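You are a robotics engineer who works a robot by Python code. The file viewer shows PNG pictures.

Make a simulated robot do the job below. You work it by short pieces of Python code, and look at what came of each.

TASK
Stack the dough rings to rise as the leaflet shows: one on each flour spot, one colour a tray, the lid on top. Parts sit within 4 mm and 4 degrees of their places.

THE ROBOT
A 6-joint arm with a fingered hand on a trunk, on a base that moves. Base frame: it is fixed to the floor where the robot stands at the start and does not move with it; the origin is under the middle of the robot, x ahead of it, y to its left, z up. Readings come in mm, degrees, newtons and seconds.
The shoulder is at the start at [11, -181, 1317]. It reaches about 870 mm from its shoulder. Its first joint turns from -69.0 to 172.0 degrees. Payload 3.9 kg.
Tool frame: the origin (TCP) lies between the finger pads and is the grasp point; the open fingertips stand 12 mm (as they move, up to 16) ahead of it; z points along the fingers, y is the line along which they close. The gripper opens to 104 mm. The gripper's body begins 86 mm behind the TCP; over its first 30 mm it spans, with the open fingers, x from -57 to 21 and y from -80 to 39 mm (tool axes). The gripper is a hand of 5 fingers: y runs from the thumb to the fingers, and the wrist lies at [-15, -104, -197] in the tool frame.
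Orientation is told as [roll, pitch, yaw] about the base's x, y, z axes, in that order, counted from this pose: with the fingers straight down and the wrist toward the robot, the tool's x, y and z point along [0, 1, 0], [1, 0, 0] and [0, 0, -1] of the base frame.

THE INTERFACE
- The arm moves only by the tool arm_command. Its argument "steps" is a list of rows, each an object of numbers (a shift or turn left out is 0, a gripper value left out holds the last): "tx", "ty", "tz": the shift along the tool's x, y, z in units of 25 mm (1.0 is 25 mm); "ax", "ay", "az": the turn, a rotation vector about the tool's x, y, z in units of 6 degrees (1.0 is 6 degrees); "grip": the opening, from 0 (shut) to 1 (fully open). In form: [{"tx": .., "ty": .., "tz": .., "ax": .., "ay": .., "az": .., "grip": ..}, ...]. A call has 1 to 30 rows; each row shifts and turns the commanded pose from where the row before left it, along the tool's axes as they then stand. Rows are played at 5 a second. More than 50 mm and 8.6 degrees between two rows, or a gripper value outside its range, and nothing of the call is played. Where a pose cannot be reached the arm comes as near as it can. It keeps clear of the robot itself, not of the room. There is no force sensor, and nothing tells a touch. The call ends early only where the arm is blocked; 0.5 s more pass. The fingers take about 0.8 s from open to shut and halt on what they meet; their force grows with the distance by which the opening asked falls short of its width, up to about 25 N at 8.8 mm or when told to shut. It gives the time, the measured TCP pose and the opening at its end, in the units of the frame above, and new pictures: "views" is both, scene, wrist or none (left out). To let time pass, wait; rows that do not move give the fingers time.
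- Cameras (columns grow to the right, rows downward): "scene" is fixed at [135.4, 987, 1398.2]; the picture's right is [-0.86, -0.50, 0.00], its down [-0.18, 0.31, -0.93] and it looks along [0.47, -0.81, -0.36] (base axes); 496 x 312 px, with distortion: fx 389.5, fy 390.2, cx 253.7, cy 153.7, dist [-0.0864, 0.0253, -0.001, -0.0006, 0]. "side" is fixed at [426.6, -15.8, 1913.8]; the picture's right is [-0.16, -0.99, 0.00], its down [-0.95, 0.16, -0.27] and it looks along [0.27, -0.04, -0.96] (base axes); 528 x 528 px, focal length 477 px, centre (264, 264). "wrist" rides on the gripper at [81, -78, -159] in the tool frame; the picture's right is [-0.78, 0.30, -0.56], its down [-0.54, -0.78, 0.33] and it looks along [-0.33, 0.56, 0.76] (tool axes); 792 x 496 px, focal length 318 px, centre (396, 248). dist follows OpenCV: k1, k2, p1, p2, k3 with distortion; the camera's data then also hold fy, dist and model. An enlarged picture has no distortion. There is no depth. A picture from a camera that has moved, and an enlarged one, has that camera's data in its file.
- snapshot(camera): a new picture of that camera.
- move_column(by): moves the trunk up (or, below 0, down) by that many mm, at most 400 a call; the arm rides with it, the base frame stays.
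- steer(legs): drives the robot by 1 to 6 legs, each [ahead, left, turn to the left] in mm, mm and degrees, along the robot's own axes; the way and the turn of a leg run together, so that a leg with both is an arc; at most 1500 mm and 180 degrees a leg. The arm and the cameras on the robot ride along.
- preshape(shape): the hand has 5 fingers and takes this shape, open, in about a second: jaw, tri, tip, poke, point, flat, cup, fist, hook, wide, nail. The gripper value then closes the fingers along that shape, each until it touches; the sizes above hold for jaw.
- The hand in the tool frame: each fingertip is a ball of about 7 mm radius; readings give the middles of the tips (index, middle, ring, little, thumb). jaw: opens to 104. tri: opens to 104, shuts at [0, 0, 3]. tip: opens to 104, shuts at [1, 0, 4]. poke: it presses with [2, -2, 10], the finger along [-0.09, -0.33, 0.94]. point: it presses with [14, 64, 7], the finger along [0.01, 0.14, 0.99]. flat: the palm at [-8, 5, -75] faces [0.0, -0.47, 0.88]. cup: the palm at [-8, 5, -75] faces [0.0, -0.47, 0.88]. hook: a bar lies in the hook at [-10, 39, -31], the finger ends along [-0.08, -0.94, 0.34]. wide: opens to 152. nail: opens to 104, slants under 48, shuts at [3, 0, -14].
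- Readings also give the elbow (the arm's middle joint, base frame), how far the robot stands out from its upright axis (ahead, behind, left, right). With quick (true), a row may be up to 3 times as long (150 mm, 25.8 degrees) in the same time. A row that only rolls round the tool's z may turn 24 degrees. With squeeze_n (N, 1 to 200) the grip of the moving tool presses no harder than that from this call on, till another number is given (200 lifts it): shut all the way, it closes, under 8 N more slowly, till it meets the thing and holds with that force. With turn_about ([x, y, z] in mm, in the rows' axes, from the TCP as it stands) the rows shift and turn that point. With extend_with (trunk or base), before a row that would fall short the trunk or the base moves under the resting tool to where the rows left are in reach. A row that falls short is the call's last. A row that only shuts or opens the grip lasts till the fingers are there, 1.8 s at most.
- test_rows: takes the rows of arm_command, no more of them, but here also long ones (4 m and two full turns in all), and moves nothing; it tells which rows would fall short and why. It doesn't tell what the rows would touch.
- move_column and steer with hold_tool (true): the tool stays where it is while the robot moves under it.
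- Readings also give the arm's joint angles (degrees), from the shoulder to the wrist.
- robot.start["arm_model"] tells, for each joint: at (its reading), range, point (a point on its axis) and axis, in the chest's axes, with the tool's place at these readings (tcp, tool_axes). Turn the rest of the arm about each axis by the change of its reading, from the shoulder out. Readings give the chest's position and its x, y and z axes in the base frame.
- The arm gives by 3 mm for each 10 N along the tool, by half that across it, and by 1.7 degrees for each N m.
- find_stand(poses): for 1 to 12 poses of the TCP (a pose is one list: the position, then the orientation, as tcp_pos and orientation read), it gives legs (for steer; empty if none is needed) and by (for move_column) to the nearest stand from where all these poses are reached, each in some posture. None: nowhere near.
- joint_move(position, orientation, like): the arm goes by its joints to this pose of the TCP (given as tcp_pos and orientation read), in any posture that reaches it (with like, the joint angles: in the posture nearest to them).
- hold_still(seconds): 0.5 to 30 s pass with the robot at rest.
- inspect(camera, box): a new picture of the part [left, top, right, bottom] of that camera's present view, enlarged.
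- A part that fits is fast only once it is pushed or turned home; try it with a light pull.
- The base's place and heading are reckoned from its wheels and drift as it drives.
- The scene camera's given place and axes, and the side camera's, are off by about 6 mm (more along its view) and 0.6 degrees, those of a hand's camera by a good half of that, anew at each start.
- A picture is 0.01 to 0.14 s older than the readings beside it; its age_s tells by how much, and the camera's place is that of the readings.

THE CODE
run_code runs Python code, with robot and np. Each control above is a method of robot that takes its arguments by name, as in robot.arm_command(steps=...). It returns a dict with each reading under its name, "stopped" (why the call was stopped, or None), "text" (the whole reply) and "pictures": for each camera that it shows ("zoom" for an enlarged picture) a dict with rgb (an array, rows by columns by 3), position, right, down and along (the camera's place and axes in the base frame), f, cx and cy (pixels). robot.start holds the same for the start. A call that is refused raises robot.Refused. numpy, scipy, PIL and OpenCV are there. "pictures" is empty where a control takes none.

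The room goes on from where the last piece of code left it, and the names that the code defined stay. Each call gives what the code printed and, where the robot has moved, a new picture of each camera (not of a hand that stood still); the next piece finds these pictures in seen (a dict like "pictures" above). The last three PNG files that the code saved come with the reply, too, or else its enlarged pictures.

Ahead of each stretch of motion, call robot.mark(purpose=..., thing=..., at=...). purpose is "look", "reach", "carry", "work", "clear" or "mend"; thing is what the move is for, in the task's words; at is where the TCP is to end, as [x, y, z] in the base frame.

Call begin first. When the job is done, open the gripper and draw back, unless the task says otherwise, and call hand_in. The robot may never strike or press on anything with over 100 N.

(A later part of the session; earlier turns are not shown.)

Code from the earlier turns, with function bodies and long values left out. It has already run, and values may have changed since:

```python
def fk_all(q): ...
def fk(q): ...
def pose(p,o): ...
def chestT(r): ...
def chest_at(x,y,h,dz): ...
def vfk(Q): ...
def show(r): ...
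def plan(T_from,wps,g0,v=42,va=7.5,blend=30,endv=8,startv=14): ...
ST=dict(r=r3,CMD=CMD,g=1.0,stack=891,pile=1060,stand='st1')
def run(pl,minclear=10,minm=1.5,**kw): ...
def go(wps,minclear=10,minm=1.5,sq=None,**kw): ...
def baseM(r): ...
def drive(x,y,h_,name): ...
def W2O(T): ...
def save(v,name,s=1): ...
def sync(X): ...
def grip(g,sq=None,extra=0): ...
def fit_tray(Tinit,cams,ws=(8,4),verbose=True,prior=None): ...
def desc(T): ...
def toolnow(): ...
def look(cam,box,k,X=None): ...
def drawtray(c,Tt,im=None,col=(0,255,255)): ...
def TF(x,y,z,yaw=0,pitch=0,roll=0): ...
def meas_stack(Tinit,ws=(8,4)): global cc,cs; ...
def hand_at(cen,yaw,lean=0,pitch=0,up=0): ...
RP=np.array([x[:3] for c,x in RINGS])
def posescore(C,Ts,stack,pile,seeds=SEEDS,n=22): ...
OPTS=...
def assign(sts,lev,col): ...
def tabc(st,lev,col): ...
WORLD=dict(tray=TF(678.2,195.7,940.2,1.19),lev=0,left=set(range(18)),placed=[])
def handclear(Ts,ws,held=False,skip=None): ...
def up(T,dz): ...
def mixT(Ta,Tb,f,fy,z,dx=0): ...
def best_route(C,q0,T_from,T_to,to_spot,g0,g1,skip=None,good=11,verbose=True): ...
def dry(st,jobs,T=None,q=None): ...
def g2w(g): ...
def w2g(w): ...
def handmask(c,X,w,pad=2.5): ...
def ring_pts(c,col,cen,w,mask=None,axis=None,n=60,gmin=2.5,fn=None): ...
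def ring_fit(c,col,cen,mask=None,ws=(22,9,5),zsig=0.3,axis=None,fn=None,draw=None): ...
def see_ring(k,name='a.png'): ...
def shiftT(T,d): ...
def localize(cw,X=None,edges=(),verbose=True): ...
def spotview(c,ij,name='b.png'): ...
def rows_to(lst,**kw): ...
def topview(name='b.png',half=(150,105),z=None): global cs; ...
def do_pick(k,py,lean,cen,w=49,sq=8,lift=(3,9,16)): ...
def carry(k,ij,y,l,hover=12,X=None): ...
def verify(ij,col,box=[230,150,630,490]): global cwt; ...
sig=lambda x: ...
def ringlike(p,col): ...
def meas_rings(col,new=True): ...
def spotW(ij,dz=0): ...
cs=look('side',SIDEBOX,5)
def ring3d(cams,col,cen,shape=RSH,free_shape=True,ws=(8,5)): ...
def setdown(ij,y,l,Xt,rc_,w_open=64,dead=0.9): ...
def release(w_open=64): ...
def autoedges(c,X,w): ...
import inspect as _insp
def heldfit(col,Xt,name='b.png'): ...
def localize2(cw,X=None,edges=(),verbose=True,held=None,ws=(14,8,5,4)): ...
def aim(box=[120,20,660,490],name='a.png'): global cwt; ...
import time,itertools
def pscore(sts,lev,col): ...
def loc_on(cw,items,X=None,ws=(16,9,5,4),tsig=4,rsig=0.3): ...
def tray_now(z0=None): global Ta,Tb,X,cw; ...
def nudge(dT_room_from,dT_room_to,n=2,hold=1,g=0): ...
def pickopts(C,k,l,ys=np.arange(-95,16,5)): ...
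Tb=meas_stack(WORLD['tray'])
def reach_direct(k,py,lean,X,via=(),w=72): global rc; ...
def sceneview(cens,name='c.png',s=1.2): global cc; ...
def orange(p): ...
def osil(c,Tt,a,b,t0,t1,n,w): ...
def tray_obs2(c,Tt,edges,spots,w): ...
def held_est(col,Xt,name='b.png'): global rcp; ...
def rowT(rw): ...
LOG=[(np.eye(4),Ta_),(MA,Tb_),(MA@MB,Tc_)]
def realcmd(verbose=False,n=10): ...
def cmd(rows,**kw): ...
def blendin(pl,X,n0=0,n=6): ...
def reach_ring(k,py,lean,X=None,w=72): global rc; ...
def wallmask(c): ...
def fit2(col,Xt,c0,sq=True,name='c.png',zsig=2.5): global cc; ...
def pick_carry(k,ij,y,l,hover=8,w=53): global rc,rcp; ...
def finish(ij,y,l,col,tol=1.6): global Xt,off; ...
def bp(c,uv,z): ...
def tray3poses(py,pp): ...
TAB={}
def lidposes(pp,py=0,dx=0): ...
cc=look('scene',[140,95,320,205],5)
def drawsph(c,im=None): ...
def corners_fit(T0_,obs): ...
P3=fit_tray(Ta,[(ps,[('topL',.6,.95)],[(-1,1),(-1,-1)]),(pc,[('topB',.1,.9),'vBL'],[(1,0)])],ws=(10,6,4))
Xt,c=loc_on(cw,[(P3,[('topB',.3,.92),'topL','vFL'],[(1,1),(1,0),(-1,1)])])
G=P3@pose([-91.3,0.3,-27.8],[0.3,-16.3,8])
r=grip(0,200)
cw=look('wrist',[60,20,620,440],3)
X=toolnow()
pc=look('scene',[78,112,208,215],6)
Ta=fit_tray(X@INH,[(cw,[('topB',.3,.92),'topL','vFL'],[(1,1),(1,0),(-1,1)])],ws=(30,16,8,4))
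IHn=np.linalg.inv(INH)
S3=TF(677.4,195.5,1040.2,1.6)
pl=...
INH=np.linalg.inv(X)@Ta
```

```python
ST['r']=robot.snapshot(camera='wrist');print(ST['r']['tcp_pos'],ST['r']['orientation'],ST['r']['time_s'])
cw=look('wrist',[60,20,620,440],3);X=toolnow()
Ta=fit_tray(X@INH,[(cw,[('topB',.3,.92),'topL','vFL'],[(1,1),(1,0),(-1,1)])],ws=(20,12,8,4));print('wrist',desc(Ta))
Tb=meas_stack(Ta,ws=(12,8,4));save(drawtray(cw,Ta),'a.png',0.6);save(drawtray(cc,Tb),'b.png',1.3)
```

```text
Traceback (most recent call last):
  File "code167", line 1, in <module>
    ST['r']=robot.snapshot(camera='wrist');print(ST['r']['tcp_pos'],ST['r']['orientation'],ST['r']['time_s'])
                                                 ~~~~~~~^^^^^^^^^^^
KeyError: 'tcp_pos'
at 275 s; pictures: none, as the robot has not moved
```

```python
ST['r']=robot.hold_still(seconds=0.5);show(ST['r'])
cw=look('wrist',[60,20,620,440],3);X=toolnow()
Ta=fit_tray(X@INH,[(cw,[('topB',.3,.92),'topL','vFL'],[(1,1),(1,0),(-1,1)])],ws=(20,12,8,4));print('wrist',desc(Ta))
Tb=meas_stack(Ta,ws=(12,8,4));save(drawtray(cw,Ta),'a.png',0.6);save(drawtray(cc,Tb),'b.png',1.3)
```

```text
None t 275.1 tcp [582.8, 195.3, 1021.3] [0.6, -15.3, 12.8] w 0.3 q [-6.8, 13.5, 0.0, 126.8, -24.3, -83.1, 45.4] base [61.4, 67.6, 57.4] chest [48.2, 41.6, 1352.5]
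   wrist [('topB', 8, 0.0, 0.1), ('topL', 10, -0.3, 0.3), ('vFL', 10, 0.2, 0.3), ((1, 1), 23, -0.0, 0.3), ((1, 0), 14, 0.2, 0.3), ((-1, 1), 11, 0.2, 0.6)]
   sd [0.29, 0.17, 0.23, 0.1, 0.1, 0.1]
wrist ([675.2, 199.2, 1048.8], [-0.63, 0.16, 2.64])
   side [('topL', 10, -0.5, 0.5), ('topB', 10, -0.6, 0.6), ((-1, -1), 15, 0.2, 0.4), ((-1, 0), 11, 0.4, 0.4), ((-1, 1), 19, -0.6, 0.7), ((1, -1), 20, -0.2, 0.4), ((1, 0), 16, 0.1, 0.3), ((1, 1), 12, -0.2, 0.3)]
   scene [('topB', 10, -0.4, 0.4), ('topR', 8, 0.8, 0.8), ('vBL', 10, -0.9, 0.9), ((-1, 0), 5, 0.0, 0.2), ((1, -1), 25, -0.2, 0.3), ((1, 0), 18, -0.0, 0.1)]
   sd [0.13, 0.12, 0.16, 0.09, 0.16, 0.06]
fixed ([676.9, 198.1, 1047.9], [-0.56, 0.13, 2.68])
at 275 s; pictures: scene, wrist, side, a.png, b.png
```

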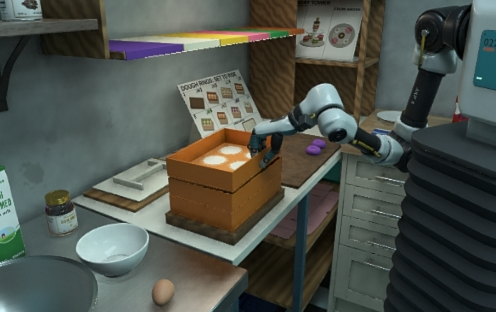

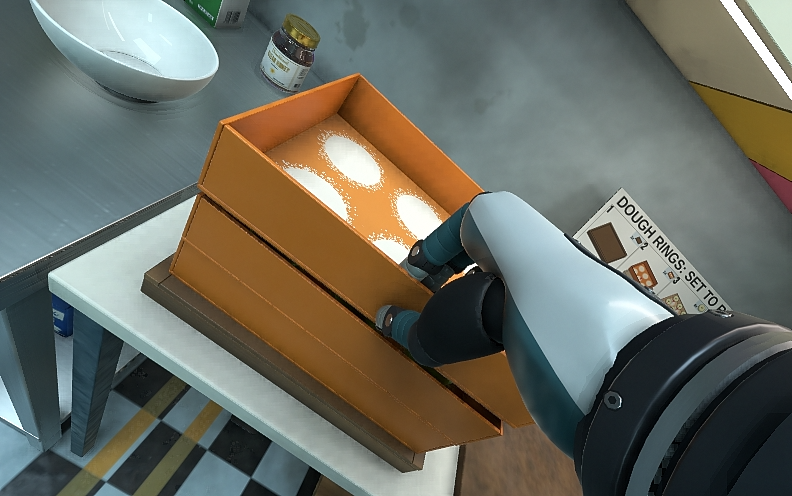

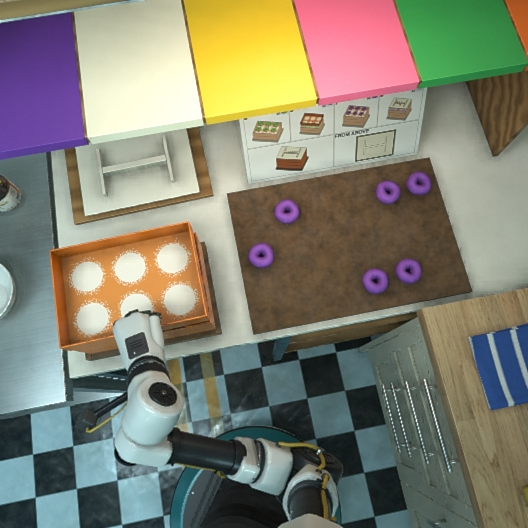

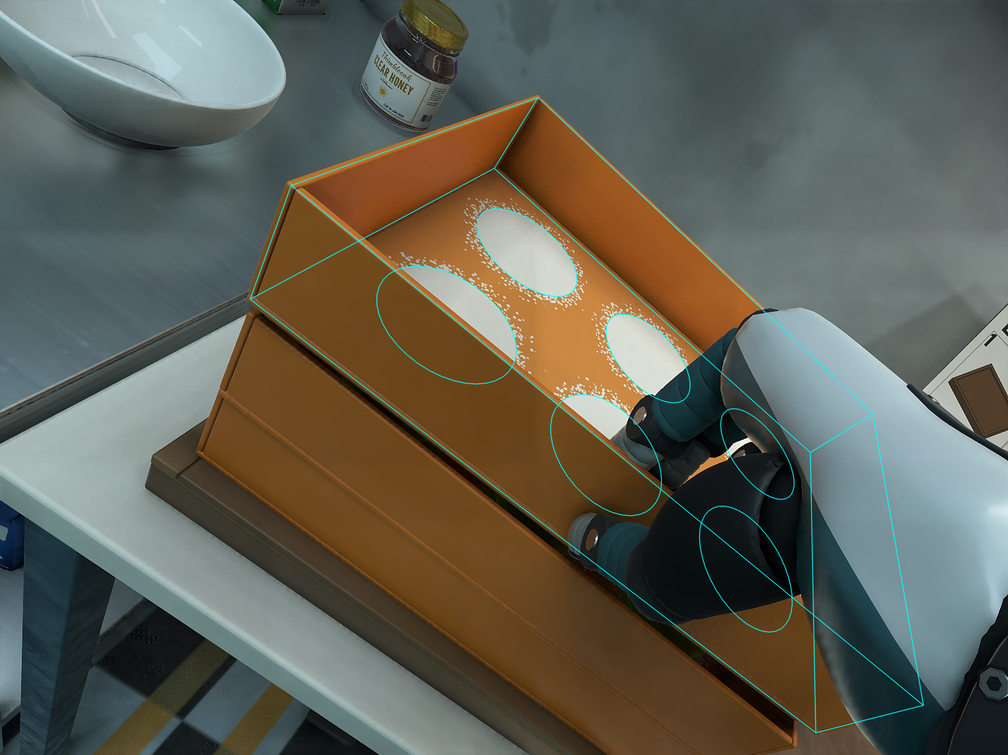

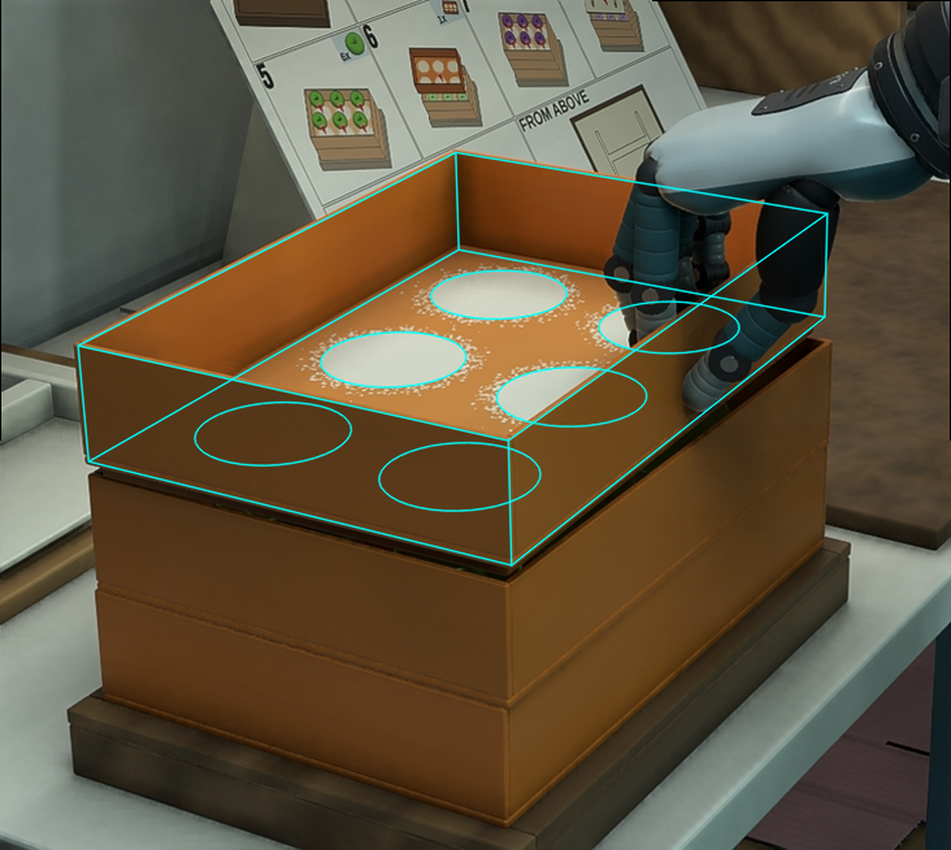

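```python
INH=np.linalg.inv(X)@Ta
nudge(TF(676.9,198.1,1047.9,2.68,0.13,-0.56),TF(677.1,195.7,1048.6,1.45,0,0.1),n=2,hold=1)
tray_now();print('realcmd-meas',(realcmd()[:3,3]-ST['r']['tcp_pos']).round(1));save(drawtray(cc,Tb),'b.png',1.2)
```

```text
rows 3 ikerr 0.0 margin 13.0 sig 68.0 clear (83, 'stack', 6) dq 2.0 qend [ -8.  15. 126. -24. -82.  48.]
None t 275.8 tcp [583.0, 195.0, 1021.7] [1.1, -16.0, 11.3] w 0.3 q [-6.9, 12.7, 0.0, 126.5, -26.0, -82.5, 46.5] base [61.4, 67.6, 57.4] chest [48.0, 41.7, 1352.4]
cmd-meas [ 0.8 -2.6 -0.2] [0.22, 0.3, 0.25]
wrist ([675.2, 197.1, 1050.2], [-0.09, -0.43, 1.67])
   side [('topL', 10, -0.6, 0.6), ('topB', 10, -0.6, 0.6), ((-1, -1), 15, 0.2, 0.4), ((-1, 0), 11, 0.4, 0.5), ((-1, 1), 19, -0.5, 0.7), ((1, -1), 20, -0.2, 0.4), ((1, 0), 17, 0.1, 0.2), ((1, 1), 15, -0.2, 0.2)]
   scene [('topB', 10, -0.3, 0.3), ('topR', 8, 0.8, 0.8), ('vBL', 10, -0.7, 0.7), ((-1, 0), 7, -0.1, 0.3), ((1, -1), 27, -0.2, 0.3), ((1, 0), 19, -0.1, 0.2)]
   sd [0.13, 0.12, 0.14, 0.09, 0.14, 0.05]
fixed ([677.1, 196.0, 1048.9], [0.02, -0.25, 1.79])
realcmd-meas [ 0.6 -1.5 -0. ]
at 276 s; pictures: scene, wrist, side, b.png
```

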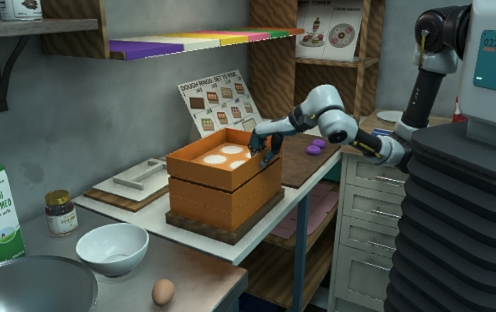

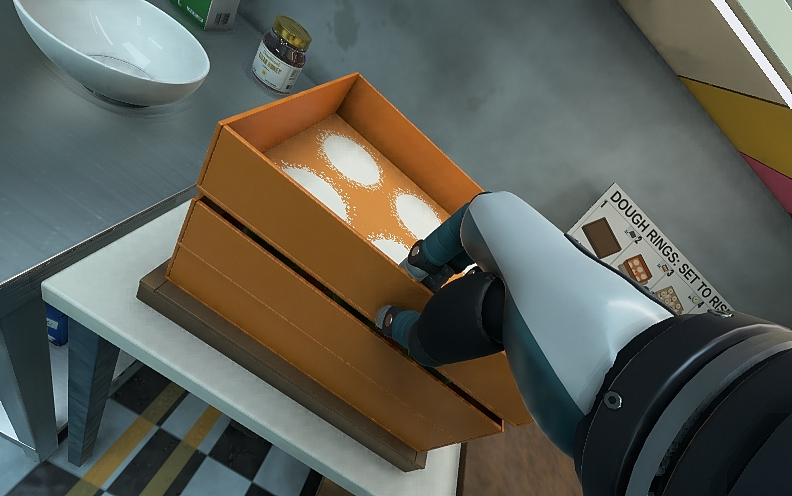

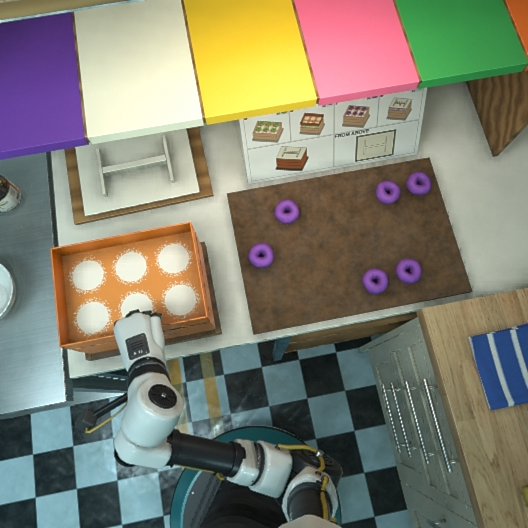

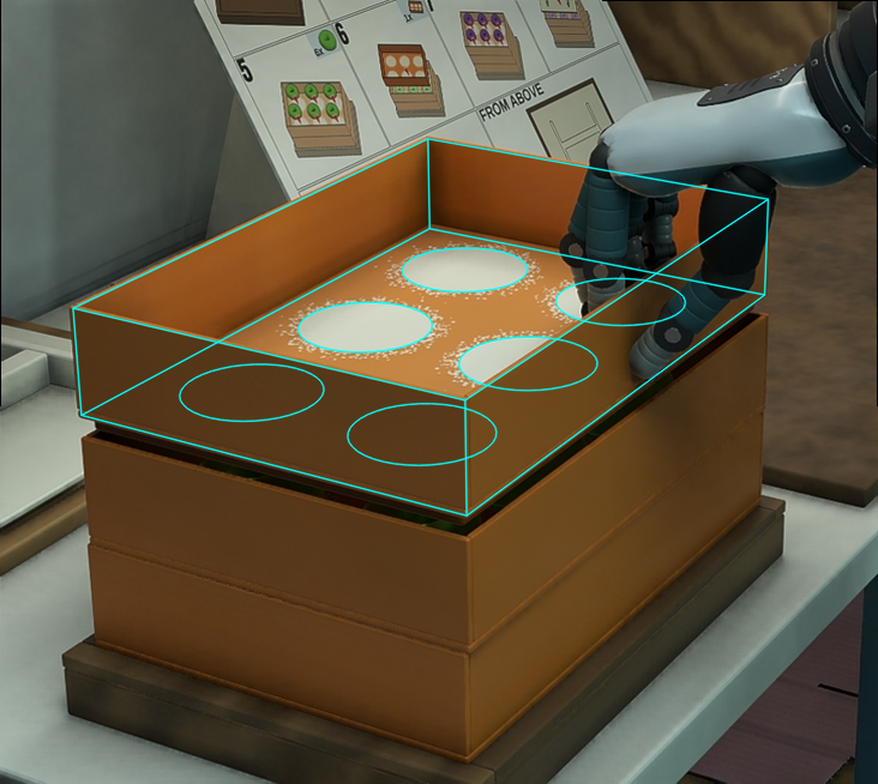

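```python
INH=np.linalg.inv(X)@Ta
nudge(TF(677.1,196.0,1048.9,1.79,-0.25,0),TF(677.1,195.6,1039.9,1.58,-0.15,0),n=4,hold=1)
tray_now();save(drawtray(cc,Tb),'b.png',1.2)
```

```text
rows 5 ikerr 0.0 margin 13.0 sig 69.0 clear (75, 'stack', 6) dq 2.0 qend [ -8.  14. 125. -25. -81.  49.]
None t 276.9 tcp [584.3, 192.8, 1012.1] [1.4, -15.9, 10.7] w 0.3 q [-7.7, 12.8, 0.0, 125.5, -26.1, -81.2, 48.0] base [61.4, 67.6, 57.4] chest [48.0, 41.6, 1352.5]
cmd-meas [-0.5 -0.4  0.6] [0.23, 0.12, -0.12]
wrist ([676.5, 193.8, 1040.2], [-0.04, -0.25, 1.2])
   side [('topL', 10, -1.7, 1.7), ('topB', 10, -0.6, 0.6), ((-1, -1), 15, 0.2, 0.4), ((-1, 0), 12, 0.2, 0.5), ((-1, 1), 18, -0.5, 0.6), ((1, -1), 22, -0.3, 0.4), ((1, 0), 16, 0.2, 0.3), ((1, 1), 13, -0.4, 0.5)]
   scene [('topB', 9, -0.4, 0.4), ('topR', 8, 0.8, 0.8), ('vBL', 10, -0.8, 0.8), ((-1, 0), 6, -0.1, 0.2), ((1, -1), 25, -0.2, 0.3), ((1, 0), 18, -0.1, 0.1)]
   sd [0.14, 0.13, 0.15, 0.1, 0.16, 0.06]
fixed ([677.4, 193.9, 1040.0], [0.07, -0.14, 1.4])
at 277 s; pictures: scene, wrist, side, b.png
```

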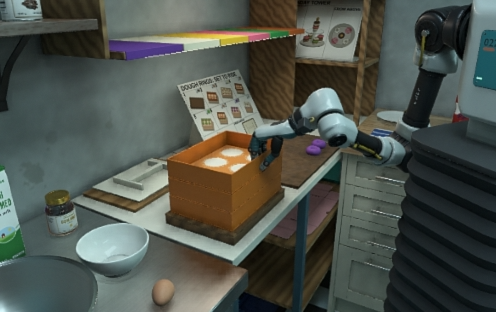

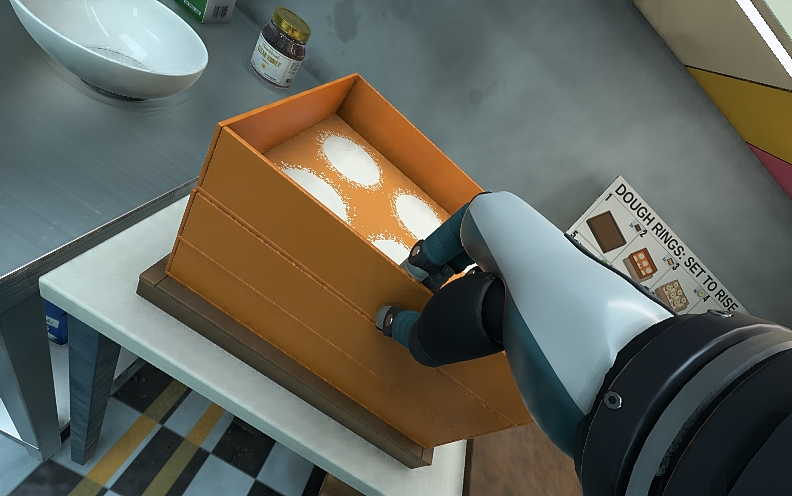

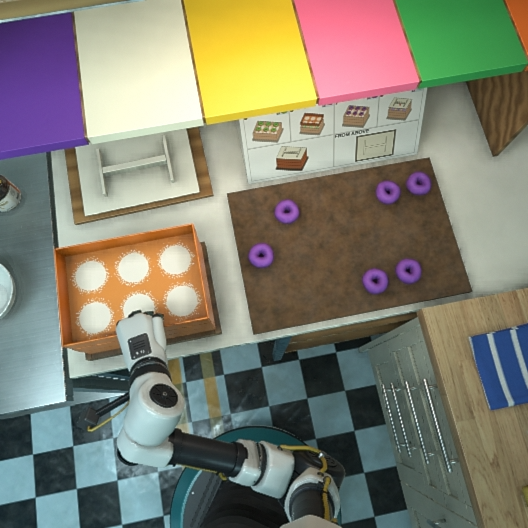

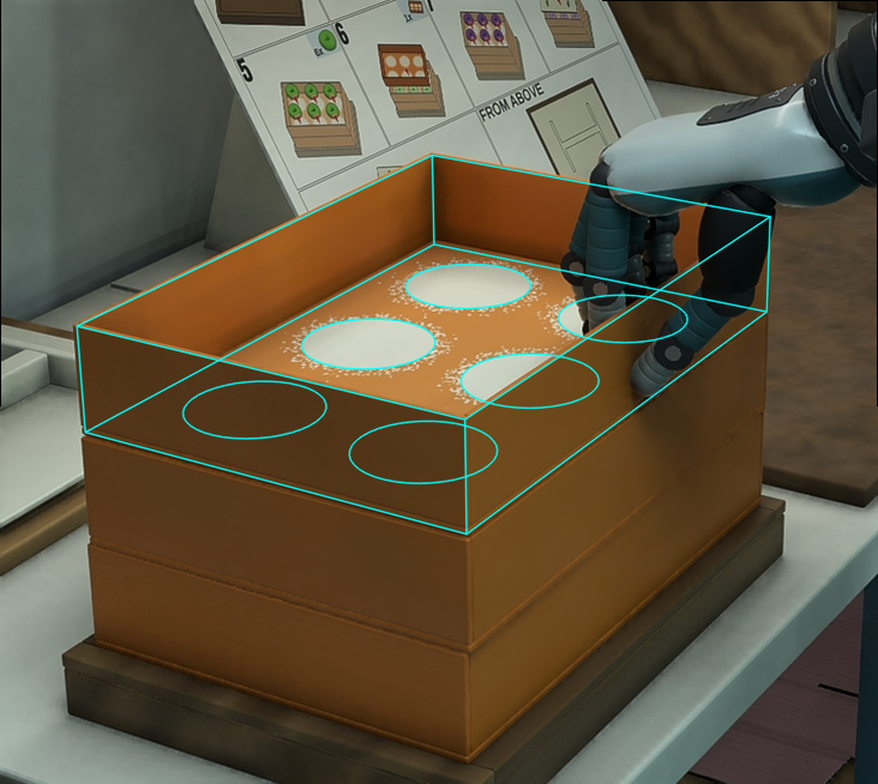

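```python
INH=np.linalg.inv(X)@Ta
nudge(TF(677.4,193.9,1040,1.4),TF(678.3,196.3,1040.2,1.55),n=2,hold=1)
tray_now();save(drawtray(cc,Tb),'b.png',1.2)
```

```text
rows 3 ikerr 0.0 margin 13.0 sig 71.0 clear (75, 'stack', 6) dq 1.0 qend [ -8.  14. 125. -25. -81.  49.]
None t 277.6 tcp [584.9, 195.2, 1012.2] [1.4, -15.9, 10.7] w 0.3 q [-7.2, 12.4, 0.0, 125.1, -26.3, -81.2, 47.7] base [61.4, 67.6, 57.4] chest [48.0, 41.6, 1352.5]
cmd-meas [-0.2 -0.7  0.7] [0.23, 0.16, -0.26]
wrist ([677.2, 196.0, 1040.2], [-0.06, -0.09, 1.18])
   side [('topL', 10, -0.5, 0.5), ('topB', 10, -0.5, 0.5), ((-1, -1), 15, 0.2, 0.4), ((-1, 0), 11, 0.3, 0.4), ((-1, 1), 18, -0.5, 0.6), ((1, -1), 21, -0.3, 0.4), ((1, 0), 16, 0.1, 0.3), ((1, 1), 15, -0.4, 0.4)]
   scene [('topB', 9, -0.4, 0.4), ('topR', 8, 0.8, 0.8), ('vBL', 10, -0.7, 0.7), ((-1, 0), 6, -0.1, 0.2), ((1, -1), 25, -0.2, 0.4), ((1, 0), 18, -0.0, 0.1)]
   sd [0.13, 0.13, 0.15, 0.1, 0.15, 0.05]
fixed ([678.4, 196.2, 1040.2], [0.07, -0.05, 1.35])
at 278 s; pictures: scene, wrist, side, b.png
```

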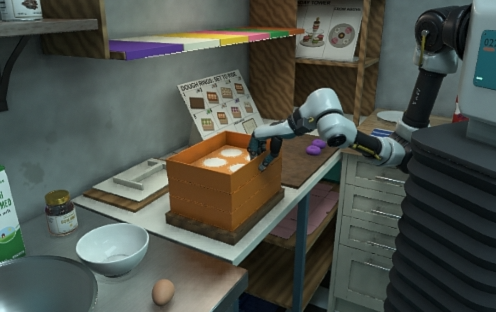

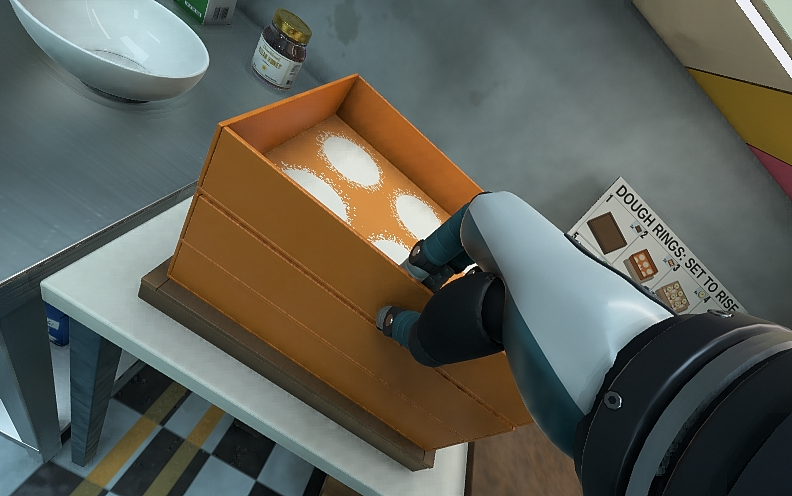

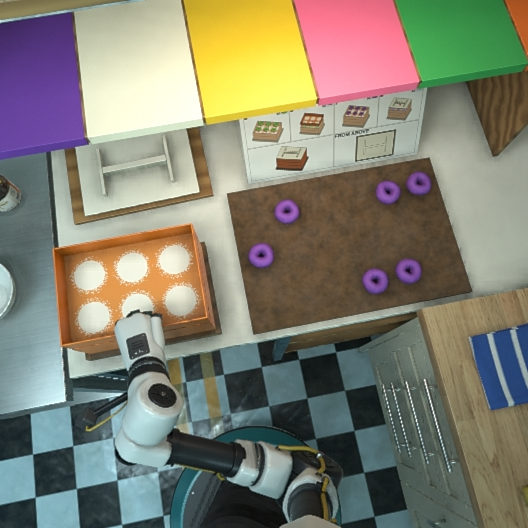

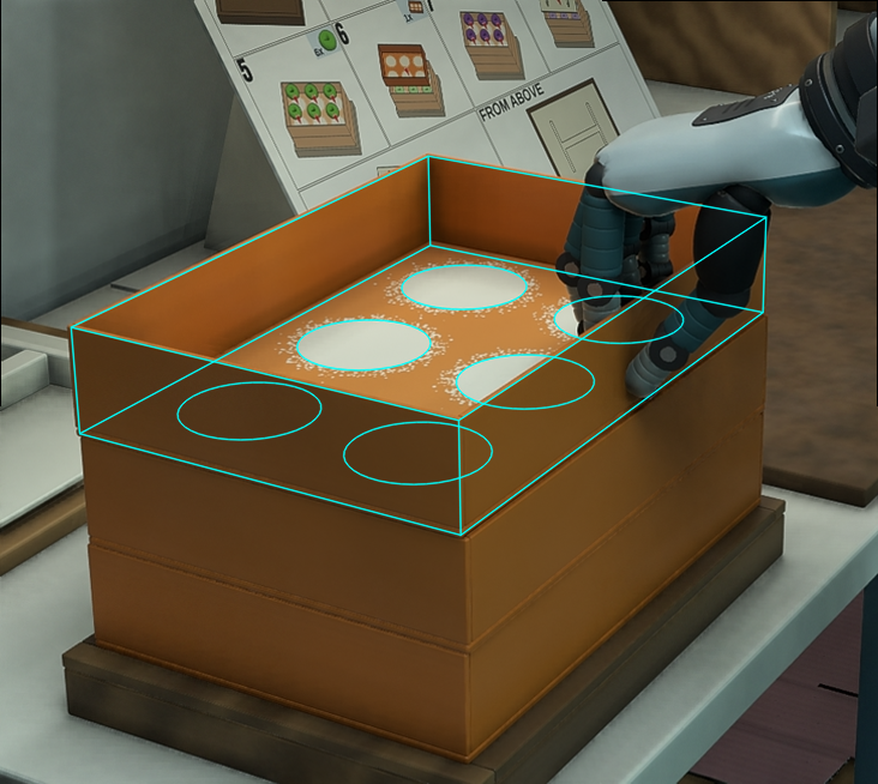

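```python
WORLD.update(tray=TF(678.0,195.9,1040.2,1.4),lev=2,placed=[]);ST['stack']=1041;ST['pile']=905
t0=time.time()
A=[(x,y,hh,35) for x in (30,50,70) for y in (70,100,130,160,190,220) for hh in (27,30,33,36,39)]
B=[(x,y,hh,35) for x in (90,110,130) for y in (-45,-20,5,30) for hh in (39,42,45,48,51)]
for st in A+B:
    if st not in TAB:tabc(st,2,'P')
R2=sorted([(pscore([a,b],2,'P'),a,b) for a in A for b in B],reverse=True)
for r_ in R2[:30]:print(np.round(r_[0],1),r_[1:])
print(time.time()-t0)
```

```text
11.4 ((30, 220, 30, 35), (90, -45, 45, 35))
11.4 ((30, 190, 33, 35), (90, -45, 45, 35))
11.2 ((30, 160, 33, 35), (90, -45, 45, 35))
10.3 ((30, 220, 33, 35), (90, -45, 45, 35))
10.3 ((30, 190, 30, 35), (90, -45, 45, 35))
10.1 ((30, 70, 36, 35), (130, 5, 42, 35))
10.1 ((30, 70, 36, 35), (130, -20, 45, 35))
10.1 ((30, 70, 36, 35), (110, -20, 45, 35))
10.1 ((30, 70, 36, 35), (110, -20, 42, 35))
10.1 ((30, 70, 36, 35), (110, -45, 48, 35))
10.1 ((30, 70, 36, 35), (110, -45, 45, 35))
10.1 ((30, 70, 36, 35), (90, -45, 45, 35))
9.9 ((50, 220, 30, 35), (90, -45, 45, 35))
9.9 ((30, 70, 36, 35), (130, -45, 48, 35))
9.9 ((50, 220, 30, 35), (90, -45, 42, 35))
9.9 ((30, 220, 33, 35), (90, -45, 42, 35))
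9.9 ((30, 220, 30, 35), (90, -45, 42, 35))
9.9 ((30, 190, 33, 35), (90, -45, 42, 35))
9.9 ((30, 190, 30, 35), (90, -45, 42, 35))
9.9 ((30, 160, 33, 35), (90, -45, 42, 35))
9.9 ((30, 70, 36, 35), (90, -45, 42, 35))
9.8 ((30, 130, 33, 35), (90, -45, 45, 35))
9.8 ((30, 130, 33, 35), (90, -45, 42, 35))
9.7 ((30, 70, 36, 35), (110, -45, 42, 35))
9.6 ((30, 70, 36, 35), (130, -45, 45, 35))
9.5 ((30, 220, 27, 35), (90, -45, 45, 35))
9.5 ((30, 220, 27, 35), (90, -45, 42, 35))
9.4 ((70, 220, 30, 35), (90, -45, 51, 35))
9.4 ((70, 220, 27, 35), (90, -45, 51, 35))
9.4 ((70, 190, 30, 35), (90, -45, 51, 35))
24.107709169387817
at 278 s; pictures: none, as the robot has not moved
```

```python
SA=(30,70,36,35);SB=(115,-15,44,35)
tabc(SB,2,'P');assign([SA,SB],2,'P')
for st,ks in ((SA,(6,1,15,16)),(SB,(6,1,4,5))):
    C=chest_at(*st);print(st)
    for k in ks:
        for l in (0,-18,12):
            ys,s,hc=pickopts(C,k,l);print(' ',k,l,' '.join('%d:%d/%d'%(y,a,min(b,30)) for y,a,b in zip(ys,s,hc) if a>5 and b>3))
    for ij,y,l in OPTS+[((1,0),57,-12)]:
        T=hand_at(spotW(ij),y,l);print('  ',ij,y,l,posescore(C,[T,up(T,60)],1041,905)[0].round())
```

```text
1 [ 829. -143.  884.] (30, 70, 36, 35) ((1, 1), -47, 12) spot 10 pick [-20 -20 -20   9  15   7 -20 -20] [ 39.  33.  30.   6. -41.  52.]
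4 [ 837. -385.  884.] (115, -15, 44, 35) ((-1, -1), 42, 0) spot 14 pick [-20  13  21  17   8  -6  -6 -20] [  6.  53.  50.  17. -65.  87.]
5 [ 845. -462.  884.] (115, -15, 44, 35) ((1, -1), 54, -18) spot 20 pick [-20 -20 -20 -20   0  14  10   5] [  3.  57.  40.  27. -39.  33.]
6 [735. -66. 884.] (30, 70, 36, 35) ((1, 0), -50, 0) spot 16 pick [-20 -29 -29 -23  -8   5  16  29] [ 13.  36.  74.  26. -54.  15.]
15 [ 633. -305.  884.] (30, 70, 36, 35) ((-1, 1), 38, 12) spot 14 pick [ 16 -20 -20 -20 -20 -20 -20 -20] [-12.  52.  83.  16. -86. 131.]
16 [ 643. -384.  884.] (30, 70, 36, 35) ((-1, 0), 43, 0) spot 18 pick [ 18   8 -20 -20 -20 -20 -20 -20] [ -1.  53.  61.  21. -83. 110.]
(30, 70, 36, 35)
  6 0 -10:8/30 -5:11/30 0:16/30 5:20/30 10:25/30 15:28/30
  6 -18 
  6 12 -35:8/30 -30:14/29 -25:21/29 -20:25/30 -15:25/30 -10:25/30 -5:25/30 0:25/30 5:25/30 10:25/30 15:25/30
  1 0 
  1 -18 10:7/30 15:11/30
  1 12 -45:8/30 -40:12/30 -35:14/30 -30:14/30 -25:13/30 -20:11/30 -15:6/30
  15 0 
  15 -18 -50:25/5 -45:24/8 -40:22/11 -35:19/15 -30:14/18 -25:7/22
  15 12 
  16 0 
  16 -18 -60:22/4 -55:21/7 -50:19/9 -45:17/12 -40:13/16 -35:6/19
  16 12 
   (-1, -1) 42 0 [16. 21.]
   (-1, -1) -32 -18 [12.  6.]
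   (-1, 0) -41 0 [6. 6.]
   (-1, 0) 43 0 [16. 20.]
   (-1, 1) -41 0 [2. 2.]
   (-1, 1) 38 12 [12. 15.]
   (1, -1) 54 -18 [16. 30.]
   (1, 0) -50 0 [16. 16.]
   (1, 1) -47 12 [10. 10.]
   (1, 0) 57 -12 [17. 26.]
(115, -15, 44, 35)
  6 0 -10:8/30 -5:11/30 0:16/30 5:20/30 10:25/30 15:28/30
  6 -18 
  6 12 -40:10/30 -35:17/30 -30:21/29 -25:23/29 -20:25/30 -15:25/30 -10:25/30 -5:25/30 0:25/30 5:25/30 10:25/30 15:25/30
  1 0 -75:7/30 -70:10/30 -65:13/30 -60:17/30 -55:21/30 -50:26/30 -45:28/30 -40:28/30 -35:28/30 -30:28/30 -25:28/30 -20:28/30 -15:28/30 -10:28/30 -5:28/30 0:28/30 5:28/30 10:28/30 15:28/30
  1 -18 -40:5/30 -35:9/30 -30:12/30 -25:16/30 -20:21/30 -15:25/30 -10:27/30 -5:28/30 0:28/30 5:28/30 10:28/30 15:28/30
  1 12 -85:7/30 -80:12/30 -75:17/30 -70:22/30 -65:25/30 -60:25/30 -55:25/30 -50:25/30 -45:25/30 -40:25/30 -35:25/30 -30:25/30 -25:25/30 -20:25/30 -15:25/30 -10:25/30 -5:25/30 0:25/30 5:25/30 10:25/30 15:25/30
  4 0 -45:18/5 -40:17/9 -35:15/13 -30:12/17 -25:10/21 -20:7/22 -15:5/23 10:8/30 15:10/30
  4 -18 -45:12/7 -40:17/10 -35:21/14 -30:23/17 -25:23/21 -20:22/25 -15:21/29 -10:18/30 -5:16/30 0:13/30 5:9/30 10:5/30
  4 12 -45:6/3 -5:8/17 0:9/18 5:5/19
  5 0 -50:7/11 -45:9/15 -40:10/18 -35:11/22 -30:10/26 -25:9/29 -20:7/30 -15:5/30
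  5 -18 -25:8/25 -20:11/29 -15:13/30 -10:14/30 -5:13/30 0:11/30 5:9/30 10:7/30 15:6/30
  5 12 -65:15/3 -60:14/5 -55:13/8 -50:12/12 -45:10/15 -40:9/19 -35:8/22 -30:6/26
   (-1, -1) 42 0 [16. 13.]
   (-1, -1) -32 -18 [  3. -20.]
   (-1, 0) -41 0 [-3. -2.]
   (-1, 0) 43 0 [5. 7.]
   (-1, 1) -41 0 [-3. -3.]
   (-1, 1) 38 12 [3. 4.]
   (1, -1) 54 -18 [16. 22.]
   (1, 0) -50 0 [10.  6.]
   (1, 1) -47 12 [5. 5.]
   (1, 0) 57 -12 [15. 17.]
at 278 s; pictures: none, as the robot has not moved
```

```python
SA=(32,70,36,35)
JA=[(6,10,(-1,1),38,12),(1,-33,(1,1),-47,12),(15,-40,(1,-1),54,-18),(16,-88,(-1,0),44,0)]
JB=[(4,-37,(-1,-1),42,0),(5,-20,(1,0),57,-12)]
sv=dry(SA,JA);print('--');dry(SB,JB);WORLD['left'],WORLD['placed']=sv
B0=chest_at(61.4,67.6,57.4,35);B1=chest_at(*SA)
for p,o in [([590,195,1066],[1,-15,10]),([610,195,1080],[1,-12,14]),([630,190,1085],[2,-8,18]),([660,180,1085],[4,-5,22])]:
    M=pose(p,o);M2=B1@np.linalg.inv(B0)@M
    print(p,posescore(B0,[M],1041,905)[0].round(),M2[:3,3].round(),posescore(B1,[M2],1041,905)[0].round())
```

```text
6 (-1, 1) pick score [25.] finger clear [43.7 48.9]
Traceback (most recent call last):
  File "code39", line 36, in track
    q,e=ik(Ci@T,q,30);Q.append(q);E.append(e)
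        ~~^^^^^^^^^^^
  File "code8", line 12, in ik
    T,J=jac(q)
        ~~~^^^
  File "code8", line 4, in jac
    Ts=fk_all(q);T=Ts[-1]@T0;J=np.zeros((6,6))
  File "code7", line 23, in fk_all
    a=JA[i]/np.linalg.norm(JA[i]);R=Rot.from_rotvec(a*np.radians(q[i]-Q0[i])).as_matrix()
            ~~~~~~~~~~~~~~^^^^^^^
ValueError: setting an array element with a sequence. The requested array has an inhomogeneous shape after 1 dimensions. The detected shape was (5,) + inhomogeneous part.
at 278 s; pictures: none, as the robot has not moved
```

```python
import types,dis,builtins
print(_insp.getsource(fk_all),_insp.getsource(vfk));print(robot.start['arm_model'])
used={}
for nm,f in list(globals().items()):
    if isinstance(f,types.FunctionType):
        def walk(co):
            for ins in dis.get_instructions(co):
                if ins.opname=='LOAD_GLOBAL' and not hasattr(builtins,ins.argval):used.setdefault(ins.argval,set()).add(nm)
            for k in co.co_consts:
                if isinstance(k,types.CodeType):walk(k)
        walk(f.__code__)
print({k:(type(globals().get(k)).__name__,sorted(v)[:3]) for k,v in used.items() if not callable(globals().get(k)) and not isinstance(globals().get(k),types.ModuleType)})
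```

```text
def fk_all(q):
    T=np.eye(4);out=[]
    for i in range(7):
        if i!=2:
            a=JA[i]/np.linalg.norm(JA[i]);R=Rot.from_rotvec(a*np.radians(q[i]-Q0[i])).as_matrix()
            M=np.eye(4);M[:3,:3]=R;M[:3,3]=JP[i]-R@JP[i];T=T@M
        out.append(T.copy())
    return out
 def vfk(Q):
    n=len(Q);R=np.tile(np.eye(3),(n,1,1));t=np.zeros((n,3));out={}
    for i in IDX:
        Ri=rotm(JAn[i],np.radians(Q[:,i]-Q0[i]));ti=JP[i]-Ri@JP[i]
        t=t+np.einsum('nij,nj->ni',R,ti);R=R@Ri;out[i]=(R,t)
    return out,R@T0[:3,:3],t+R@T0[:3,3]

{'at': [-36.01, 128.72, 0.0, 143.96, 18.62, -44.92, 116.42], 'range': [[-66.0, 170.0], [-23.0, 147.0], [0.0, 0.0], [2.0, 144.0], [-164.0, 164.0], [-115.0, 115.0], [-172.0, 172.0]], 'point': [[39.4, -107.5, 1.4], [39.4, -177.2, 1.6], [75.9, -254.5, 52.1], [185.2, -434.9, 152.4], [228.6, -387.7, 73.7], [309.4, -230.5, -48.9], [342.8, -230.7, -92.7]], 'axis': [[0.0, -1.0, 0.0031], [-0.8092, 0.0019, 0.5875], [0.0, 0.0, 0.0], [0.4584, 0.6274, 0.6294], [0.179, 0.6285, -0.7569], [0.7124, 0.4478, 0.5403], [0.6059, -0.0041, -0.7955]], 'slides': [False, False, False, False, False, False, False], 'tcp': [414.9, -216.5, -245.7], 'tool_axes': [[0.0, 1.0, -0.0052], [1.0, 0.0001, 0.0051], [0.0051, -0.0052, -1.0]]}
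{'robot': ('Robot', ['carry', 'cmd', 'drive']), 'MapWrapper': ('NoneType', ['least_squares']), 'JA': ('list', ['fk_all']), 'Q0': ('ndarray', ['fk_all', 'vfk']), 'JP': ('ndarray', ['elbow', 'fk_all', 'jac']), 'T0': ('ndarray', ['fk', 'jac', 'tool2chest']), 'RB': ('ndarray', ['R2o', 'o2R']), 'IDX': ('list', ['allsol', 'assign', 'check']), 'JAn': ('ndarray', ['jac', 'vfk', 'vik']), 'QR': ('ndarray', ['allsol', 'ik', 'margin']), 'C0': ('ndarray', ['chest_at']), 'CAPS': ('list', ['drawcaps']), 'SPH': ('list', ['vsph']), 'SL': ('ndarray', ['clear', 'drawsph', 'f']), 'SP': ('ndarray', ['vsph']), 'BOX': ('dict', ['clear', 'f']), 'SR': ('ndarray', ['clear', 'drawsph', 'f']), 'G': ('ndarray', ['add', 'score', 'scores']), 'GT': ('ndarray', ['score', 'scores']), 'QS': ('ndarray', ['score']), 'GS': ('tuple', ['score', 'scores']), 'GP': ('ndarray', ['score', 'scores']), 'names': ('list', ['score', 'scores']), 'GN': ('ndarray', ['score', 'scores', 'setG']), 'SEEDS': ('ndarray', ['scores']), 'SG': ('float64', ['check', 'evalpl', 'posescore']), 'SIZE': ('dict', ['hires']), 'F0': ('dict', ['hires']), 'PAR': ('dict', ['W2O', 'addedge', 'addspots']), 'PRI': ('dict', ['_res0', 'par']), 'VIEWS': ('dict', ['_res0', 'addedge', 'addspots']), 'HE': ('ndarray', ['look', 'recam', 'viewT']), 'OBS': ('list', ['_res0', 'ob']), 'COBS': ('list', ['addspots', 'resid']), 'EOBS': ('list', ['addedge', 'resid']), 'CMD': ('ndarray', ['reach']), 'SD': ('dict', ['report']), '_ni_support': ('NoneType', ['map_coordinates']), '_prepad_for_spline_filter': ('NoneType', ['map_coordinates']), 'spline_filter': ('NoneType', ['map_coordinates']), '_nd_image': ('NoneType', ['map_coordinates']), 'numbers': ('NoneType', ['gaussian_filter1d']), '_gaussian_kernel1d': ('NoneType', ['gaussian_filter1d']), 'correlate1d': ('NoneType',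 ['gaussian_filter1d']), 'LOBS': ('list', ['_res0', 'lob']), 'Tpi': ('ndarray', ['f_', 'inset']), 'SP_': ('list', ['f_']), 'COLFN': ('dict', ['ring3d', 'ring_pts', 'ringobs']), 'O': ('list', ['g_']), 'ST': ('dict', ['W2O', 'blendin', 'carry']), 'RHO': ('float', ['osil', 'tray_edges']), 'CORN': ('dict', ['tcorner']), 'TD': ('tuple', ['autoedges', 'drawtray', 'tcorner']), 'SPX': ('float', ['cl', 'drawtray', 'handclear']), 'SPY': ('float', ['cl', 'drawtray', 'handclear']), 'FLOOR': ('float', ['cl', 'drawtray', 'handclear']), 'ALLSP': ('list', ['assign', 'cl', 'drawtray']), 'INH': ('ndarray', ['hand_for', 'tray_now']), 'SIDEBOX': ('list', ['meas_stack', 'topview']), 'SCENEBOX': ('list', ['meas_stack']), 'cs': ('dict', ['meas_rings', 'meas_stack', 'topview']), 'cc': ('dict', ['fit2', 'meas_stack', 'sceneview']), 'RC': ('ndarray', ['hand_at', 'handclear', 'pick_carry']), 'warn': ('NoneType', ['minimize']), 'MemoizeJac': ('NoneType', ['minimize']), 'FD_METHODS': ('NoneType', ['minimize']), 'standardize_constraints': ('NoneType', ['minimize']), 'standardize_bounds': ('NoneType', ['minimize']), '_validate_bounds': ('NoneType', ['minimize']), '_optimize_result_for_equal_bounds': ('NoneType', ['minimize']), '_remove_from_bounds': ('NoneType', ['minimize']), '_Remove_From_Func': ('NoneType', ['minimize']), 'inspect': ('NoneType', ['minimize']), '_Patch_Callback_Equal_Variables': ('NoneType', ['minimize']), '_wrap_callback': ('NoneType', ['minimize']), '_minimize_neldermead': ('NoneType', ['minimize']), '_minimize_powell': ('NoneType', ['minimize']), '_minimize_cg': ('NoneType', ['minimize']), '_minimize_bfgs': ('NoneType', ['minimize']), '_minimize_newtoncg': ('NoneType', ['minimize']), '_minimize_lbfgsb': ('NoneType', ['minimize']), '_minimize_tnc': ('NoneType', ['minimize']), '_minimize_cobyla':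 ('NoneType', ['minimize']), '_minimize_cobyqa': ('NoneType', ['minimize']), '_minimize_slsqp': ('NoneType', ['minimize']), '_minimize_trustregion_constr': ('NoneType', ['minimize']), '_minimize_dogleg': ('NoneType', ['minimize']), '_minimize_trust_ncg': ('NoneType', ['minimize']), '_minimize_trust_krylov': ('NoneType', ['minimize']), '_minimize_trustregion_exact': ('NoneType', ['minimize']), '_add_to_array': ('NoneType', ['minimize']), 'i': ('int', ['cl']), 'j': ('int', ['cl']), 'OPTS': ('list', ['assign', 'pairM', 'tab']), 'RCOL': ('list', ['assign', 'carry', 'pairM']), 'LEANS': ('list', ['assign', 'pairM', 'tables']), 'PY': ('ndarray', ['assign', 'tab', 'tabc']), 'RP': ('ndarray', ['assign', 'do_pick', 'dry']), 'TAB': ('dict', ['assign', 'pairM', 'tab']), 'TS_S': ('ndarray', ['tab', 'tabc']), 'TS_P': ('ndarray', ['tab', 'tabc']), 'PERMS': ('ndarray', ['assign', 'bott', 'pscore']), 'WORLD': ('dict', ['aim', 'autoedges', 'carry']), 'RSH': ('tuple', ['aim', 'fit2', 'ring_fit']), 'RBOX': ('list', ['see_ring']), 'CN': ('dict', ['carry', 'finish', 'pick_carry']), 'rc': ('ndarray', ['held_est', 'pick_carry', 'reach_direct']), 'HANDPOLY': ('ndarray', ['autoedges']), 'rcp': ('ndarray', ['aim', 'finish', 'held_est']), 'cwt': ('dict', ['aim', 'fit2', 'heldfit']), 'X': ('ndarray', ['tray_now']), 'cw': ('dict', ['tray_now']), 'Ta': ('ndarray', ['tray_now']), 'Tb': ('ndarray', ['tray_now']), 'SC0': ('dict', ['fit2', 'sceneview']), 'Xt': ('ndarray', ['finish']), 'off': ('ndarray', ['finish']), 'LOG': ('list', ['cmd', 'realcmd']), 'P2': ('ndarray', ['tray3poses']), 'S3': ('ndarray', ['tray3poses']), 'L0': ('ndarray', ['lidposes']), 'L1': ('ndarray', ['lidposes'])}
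at 278 s; pictures: none, as the robot has not moved
```

```python
JA=np.array(robot.start['arm_model']['axis'],float)
print((chestT(ST['r'])@fk(np.array(ST['r']['joint angles'])))[:3,3],ST['r']['tcp_pos'])
WORLD['left']={1,4,5,6,15,16};WORLD['placed']=[]
SA=(32,70,36,35)
JOBA=[(6,10,(-1,1),38,12),(1,-33,(1,1),-47,12),(15,-40,(1,-1),54,-18),(16,-88,(-1,0),44,0)]
JOBB=[(4,-37,(-1,-1),42,0),(5,-20,(1,0),57,-12)]
try:
    dry(SA,JOBA);print('--');dry(SB,JOBB)
finally:
    WORLD['left']={1,4,5,6,15,16};WORLD['placed']=[]
B0=chest_at(61.4,67.6,57.4,35);B1=chest_at(*SA)
for p,o in [([590,195,1066],[1,-15,10]),([610,195,1080],[1,-12,14]),([630,190,1085],[2,-8,18]),([660,180,1085],[4,-5,22])]:
    M=pose(p,o);M2=B1@np.linalg.inv(B0)@M
    print(p,posescore(B0,[M],1041,905)[0].round(),M2[:3,3].round(),posescore(B1,[M2],1041,905)[0].round())
```

```text
[ 581.1  196.3 1016.1] [584.9, 195.2, 1012.2]
6 (-1, 1) pick score [25.] finger clear [43.7 48.9]
  route 14.0 (0, np.float64(0.25), {'m': 14, 'sg': 70, 'c': 31, 'hc': np.float64(7.5), 'dq': 8, 'n': 15})
1 (1, 1) pick score [17.] finger clear [50.1 55. ]
  route 9.3 (0, np.float64(0.21), {'m': 14, 'sg': 49, 'c': 34, 'hc': np.float64(4.2), 'dq': 9, 'n': 17})
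  route 10.0 (0, np.float64(0.35), {'m': 10, 'sg': 46, 'c': 31, 'hc': np.float64(9.4), 'dq': 8, 'n': 17})
15 (1, -1) pick score [29.] finger clear [11.8 14.1]
  route 9.5 (60, np.float64(0.53), {'m': 10, 'sg': 46, 'c': 35, 'hc': np.float64(4.3), 'dq': 8, 'n': 19})
  route 20.0 (0, np.float64(0.74), {'m': 27, 'sg': 43, 'c': 36, 'hc': np.float64(9.1), 'dq': 10, 'n': 17})
16 (-1, 0) pick score [25.] finger clear [152.4 152.7]
  route 8.2 (0, np.float64(0.78), {'m': 28, 'sg': 35, 'c': 40, 'hc': np.float64(3.7), 'dq': 10, 'n': 23})
  route 13.3 (60, np.float64(0.67), {'m': 19, 'sg': 30, 'c': 36, 'hc': np.float64(9.4), 'dq': 10, 'n': 22})
--
4 (-1, -1) pick score [25.] finger clear [11.8 13.7]
  route 6.5 (95, 0.0, {'m': 7, 'sg': 25, 'c': 36, 'hc': np.float64(8.7), 'dq': 10, 'n': 25})
5 (1, 0) pick score [12.] finger clear [38.  42.9]
  route -30 (0, np.float64(0.82), None)
  route 11.0 (60, 0.0, {'m': 15, 'sg': 27, 'c': 37, 'hc': np.float64(9.6), 'dq': 10, 'n': 26})
[590, 195, 1066] [14.] [ 571.   -4. 1066.] [14.]
[610, 195, 1080] [14.] [ 589.  -12. 1080.] [14.]
[630, 190, 1085] [11.] [ 606.  -24. 1085.] [11.]
[660, 180, 1085] [-20.] [ 630.  -44. 1085.] [-20.]
at 278 s; pictures: none, as the robot has not moved
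```

```python
def dryq(st,jobs,placed,left):
    C=chest_at(*st);sv=(set(WORLD['left']),list(WORLD['placed']));WORLD['left']=set(left);WORLD['placed']=list(placed);T=None;out=[]
    try:
        for k,py,ij,y,l in jobs:
            Tp=hand_at(RP[k],py,l);Tsp=hand_at(spotW(ij),y,l);s,qp=posescore(C,[Tp],ST['stack'],ST['pile']);out.append(round(s[0]));out.append(('f',round(handclear([Tp],[72],False,k)[0])))
            if T is not None:
                pl,Q,s=best_route(C,q,T,up(Tp,0.5),False,w2g(63),w2g(72),k,verbose=False);out.append((round(s),len(pl)));WORLD['placed'].append(prev)
            WORLD['left'].discard(k);pl,Q,s=best_route(C,qp[0],Tp,up(Tsp,8),True,0,0,k,verbose=False);out.append((round(s),len(pl)));T=Tsp;q=Q[-1] if Q is not None else qp[0];prev=ij
    finally:WORLD['left'],WORLD['placed']=sv
    return out
pl4=[(-1,1),(1,1),(1,-1),(-1,0)];t0=time.time()
for st in [(115,-15,44,35),(105,-15,42,35),(120,10,41,35),(95,-40,44,35)]:
    for jb in ([(5,-20,(1,0),57,-12),(4,-45,(-1,-1),42,0)],[(5,-38,(-1,-1),42,0),(4,-30,(1,0),57,-12)],[(4,-30,(1,0),57,-12),(5,-45,(-1,-1),42,0)]):
        print(st,[j[0:1]+j[2:3] for j in jb],dryq(st,jb,pl4,{4,5}))
    print(time.time()-t0)
```

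```text
(115, -15, 44, 35) [(5, (1, 0)), (4, (-1, -1))] [12, ('f', 31), (11, 26), 25, ('f', 51), (13, 23), (9, 24)]
(115, -15, 44, 35) [(5, (-1, -1)), (4, (1, 0))] [11, ('f', 20), (-30, 20), 25, ('f', 45), (-30, 18), (15, 22)]
(115, -15, 44, 35) [(4, (1, 0)), (5, (-1, -1))] [25, ('f', 18), (15, 22), 10, ('f', 45), (10, 24), (2, 27)]
32.53638505935669
(105, -15, 42, 35) [(5, (1, 0)), (4, (-1, -1))] [-1, ('f', 31), (9, 21), 25, ('f', 51), (15, 20), (12, 21)]
(105, -15, 42, 35) [(5, (-1, -1)), (4, (1, 0))] [-3, ('f', 20), (8, 25), 23, ('f', 45), (14, 19), (15, 20)]
(105, -15, 42, 35) [(4, (1, 0)), (5, (-1, -1))] [23, ('f', 18), (15, 20), -20, ('f', 45), (-30, 21), (-30, 20)]
58.589425563812256
(120, 10, 41, 35) [(5, (1, 0)), (4, (-1, -1))] [2, ('f', 31), (10, 22), 25, ('f', 51), (14, 23), (13, 21)]
(120, 10, 41, 35) [(5, (-1, -1)), (4, (1, 0))] [0, ('f', 20), (4, 27), 25, ('f', 45), (12, 20), (12, 20)]
(120, 10, 41, 35) [(4, (1, 0)), (5, (-1, -1))] [25, ('f', 18), (12, 20), -7, ('f', 45), (-7, 24), (6, 25)]
91.96239256858826
(95, -40, 44, 35) [(5, (1, 0)), (4, (-1, -1))] [6, ('f', 31), (10, 22), 25, ('f', 51), (17, 20), (12, 21)]
(95, -40, 44, 35) [(5, (-1, -1)), (4, (1, 0))] [5, ('f', 20), (11, 25), 23, ('f', 45), (13, 18), (16, 20)]
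(95, -40, 44, 35) [(4, (1, 0)), (5, (-1, -1))] [23, ('f', 18), (16, 20), -1, ('f', 45), (0, 21), (9, 22)]
108.02389931678772
at 278 s; pictures: none, as the robot has not moved
```

```python
JOBB=[(5,-20,(1,0),57,-12),(4,-45,(-1,-1),42,0)]
X=Tb@np.linalg.inv(INH)
robot.mark(purpose='clear',thing='third tray',at=[612.,195.,1082.])
grip(0.28)
pl=plan(X,[(up(X,54),0.3,24),(pose([612,195,1082],[1,-12,14]),0.5)],0.28,blend=14,startv=10)
run(blendin(pl,X,3))
Tp=hand_at(RP[6],10,12);robot.mark(purpose='reach',thing='purple dough ring',at=[float(a) for a in Tp[:3,3]])
r=robot.preshape(shape='tri');ST.update(r=r,g=1.0)
r0=ST['r'];drive(*SA[:3],'st8');Gm=baseM(ST['r'])@np.linalg.inv(baseM(r0));LOG[:]=[(M_,Gm@T_) for M_,T_ in LOG]
Tb=meas_stack(WORLD['tray']);save(drawtray(cs,Tb),'a.png',1.0);save(drawtray(cc,Tb),'b.png',1.2)
```

```text
None t 278.8 tcp [584.6, 195.5, 1012.2] [1.4, -15.7, 11.2] w 28.0 q [-7.3, 12.7, 0.0, 125.2, -25.8, -81.0, 47.6] base [61.4, 67.6, 57.4] chest [47.9, 41.5, 1352.5]
[[6.2, 21.6, 3.3], [-10.6, 20.8, 3.9], [-28.0, 21.7, 0.5], [-41.8, 22.2, -12.6], [0.0, -23.3, 2.7]]
rows 5 ikerr 0.0 margin 13.0 sig 44.0 clear (37, 'stack', 6) dq 9.0 qend [  1.  29. 130.  -7. -96.  49.]
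None t 280.3 tcp [612.5, 194.5, 1081.8] [0.7, -11.9, 14.5] w 49.1 q [1.5, 27.8, 0.0, 130.4, -7.8, -97.1, 47.8] base [61.4, 67.6, 57.4] chest [49.9, 41.0, 1351.4]
cmd-meas [-1.3  0.8  0.2] [-0.1, 0.24, 0.3]
None t 283.0 tcp [593.5, -7.6, 1080.6] [0.8, -11.9, -6.7] w 95.0 q [1.3, 28.1, 0.0, 130.5, -7.6, -97.0, 48.1] base [32.1, 72.3, 36.3] chest [12.9, 50.6, 1350.9]
cmd-meas [-2.5  1.1  1.4]
   side [('topL', 10, -0.5, 0.5), ('topB', 10, -0.6, 0.6), ((-1, -1), 15, 0.2, 0.3), ((-1, 0), 17, 0.1, 0.4), ((-1, 1), 19, -0.5, 0.6), ((1, -1), 20, -0.3, 0.4), ((1, 0), 16, 0.1, 0.3), ((1, 1), 15, -0.1, 0.2)]
   scene [('topB', 8, -0.4, 0.4), ('topR', 9, 0.8, 0.8), ('vBL', 10, -0.8, 0.8), ((-1, -1), 8, -0.3, 0.5), ((-1, 0), 7, -0.1, 0.2), ((1, -1), 27, -0.2, 0.4), ((1, 0), 18, -0.0, 0.2)]
   sd [0.12, 0.12, 0.14, 0.1, 0.14, 0.05]
fixed ([678.4, 196.7, 1040.0], [0.06, -0.1, 1.55])
at 285 s; pictures: scene, wrist, side, a.png, b.png
```

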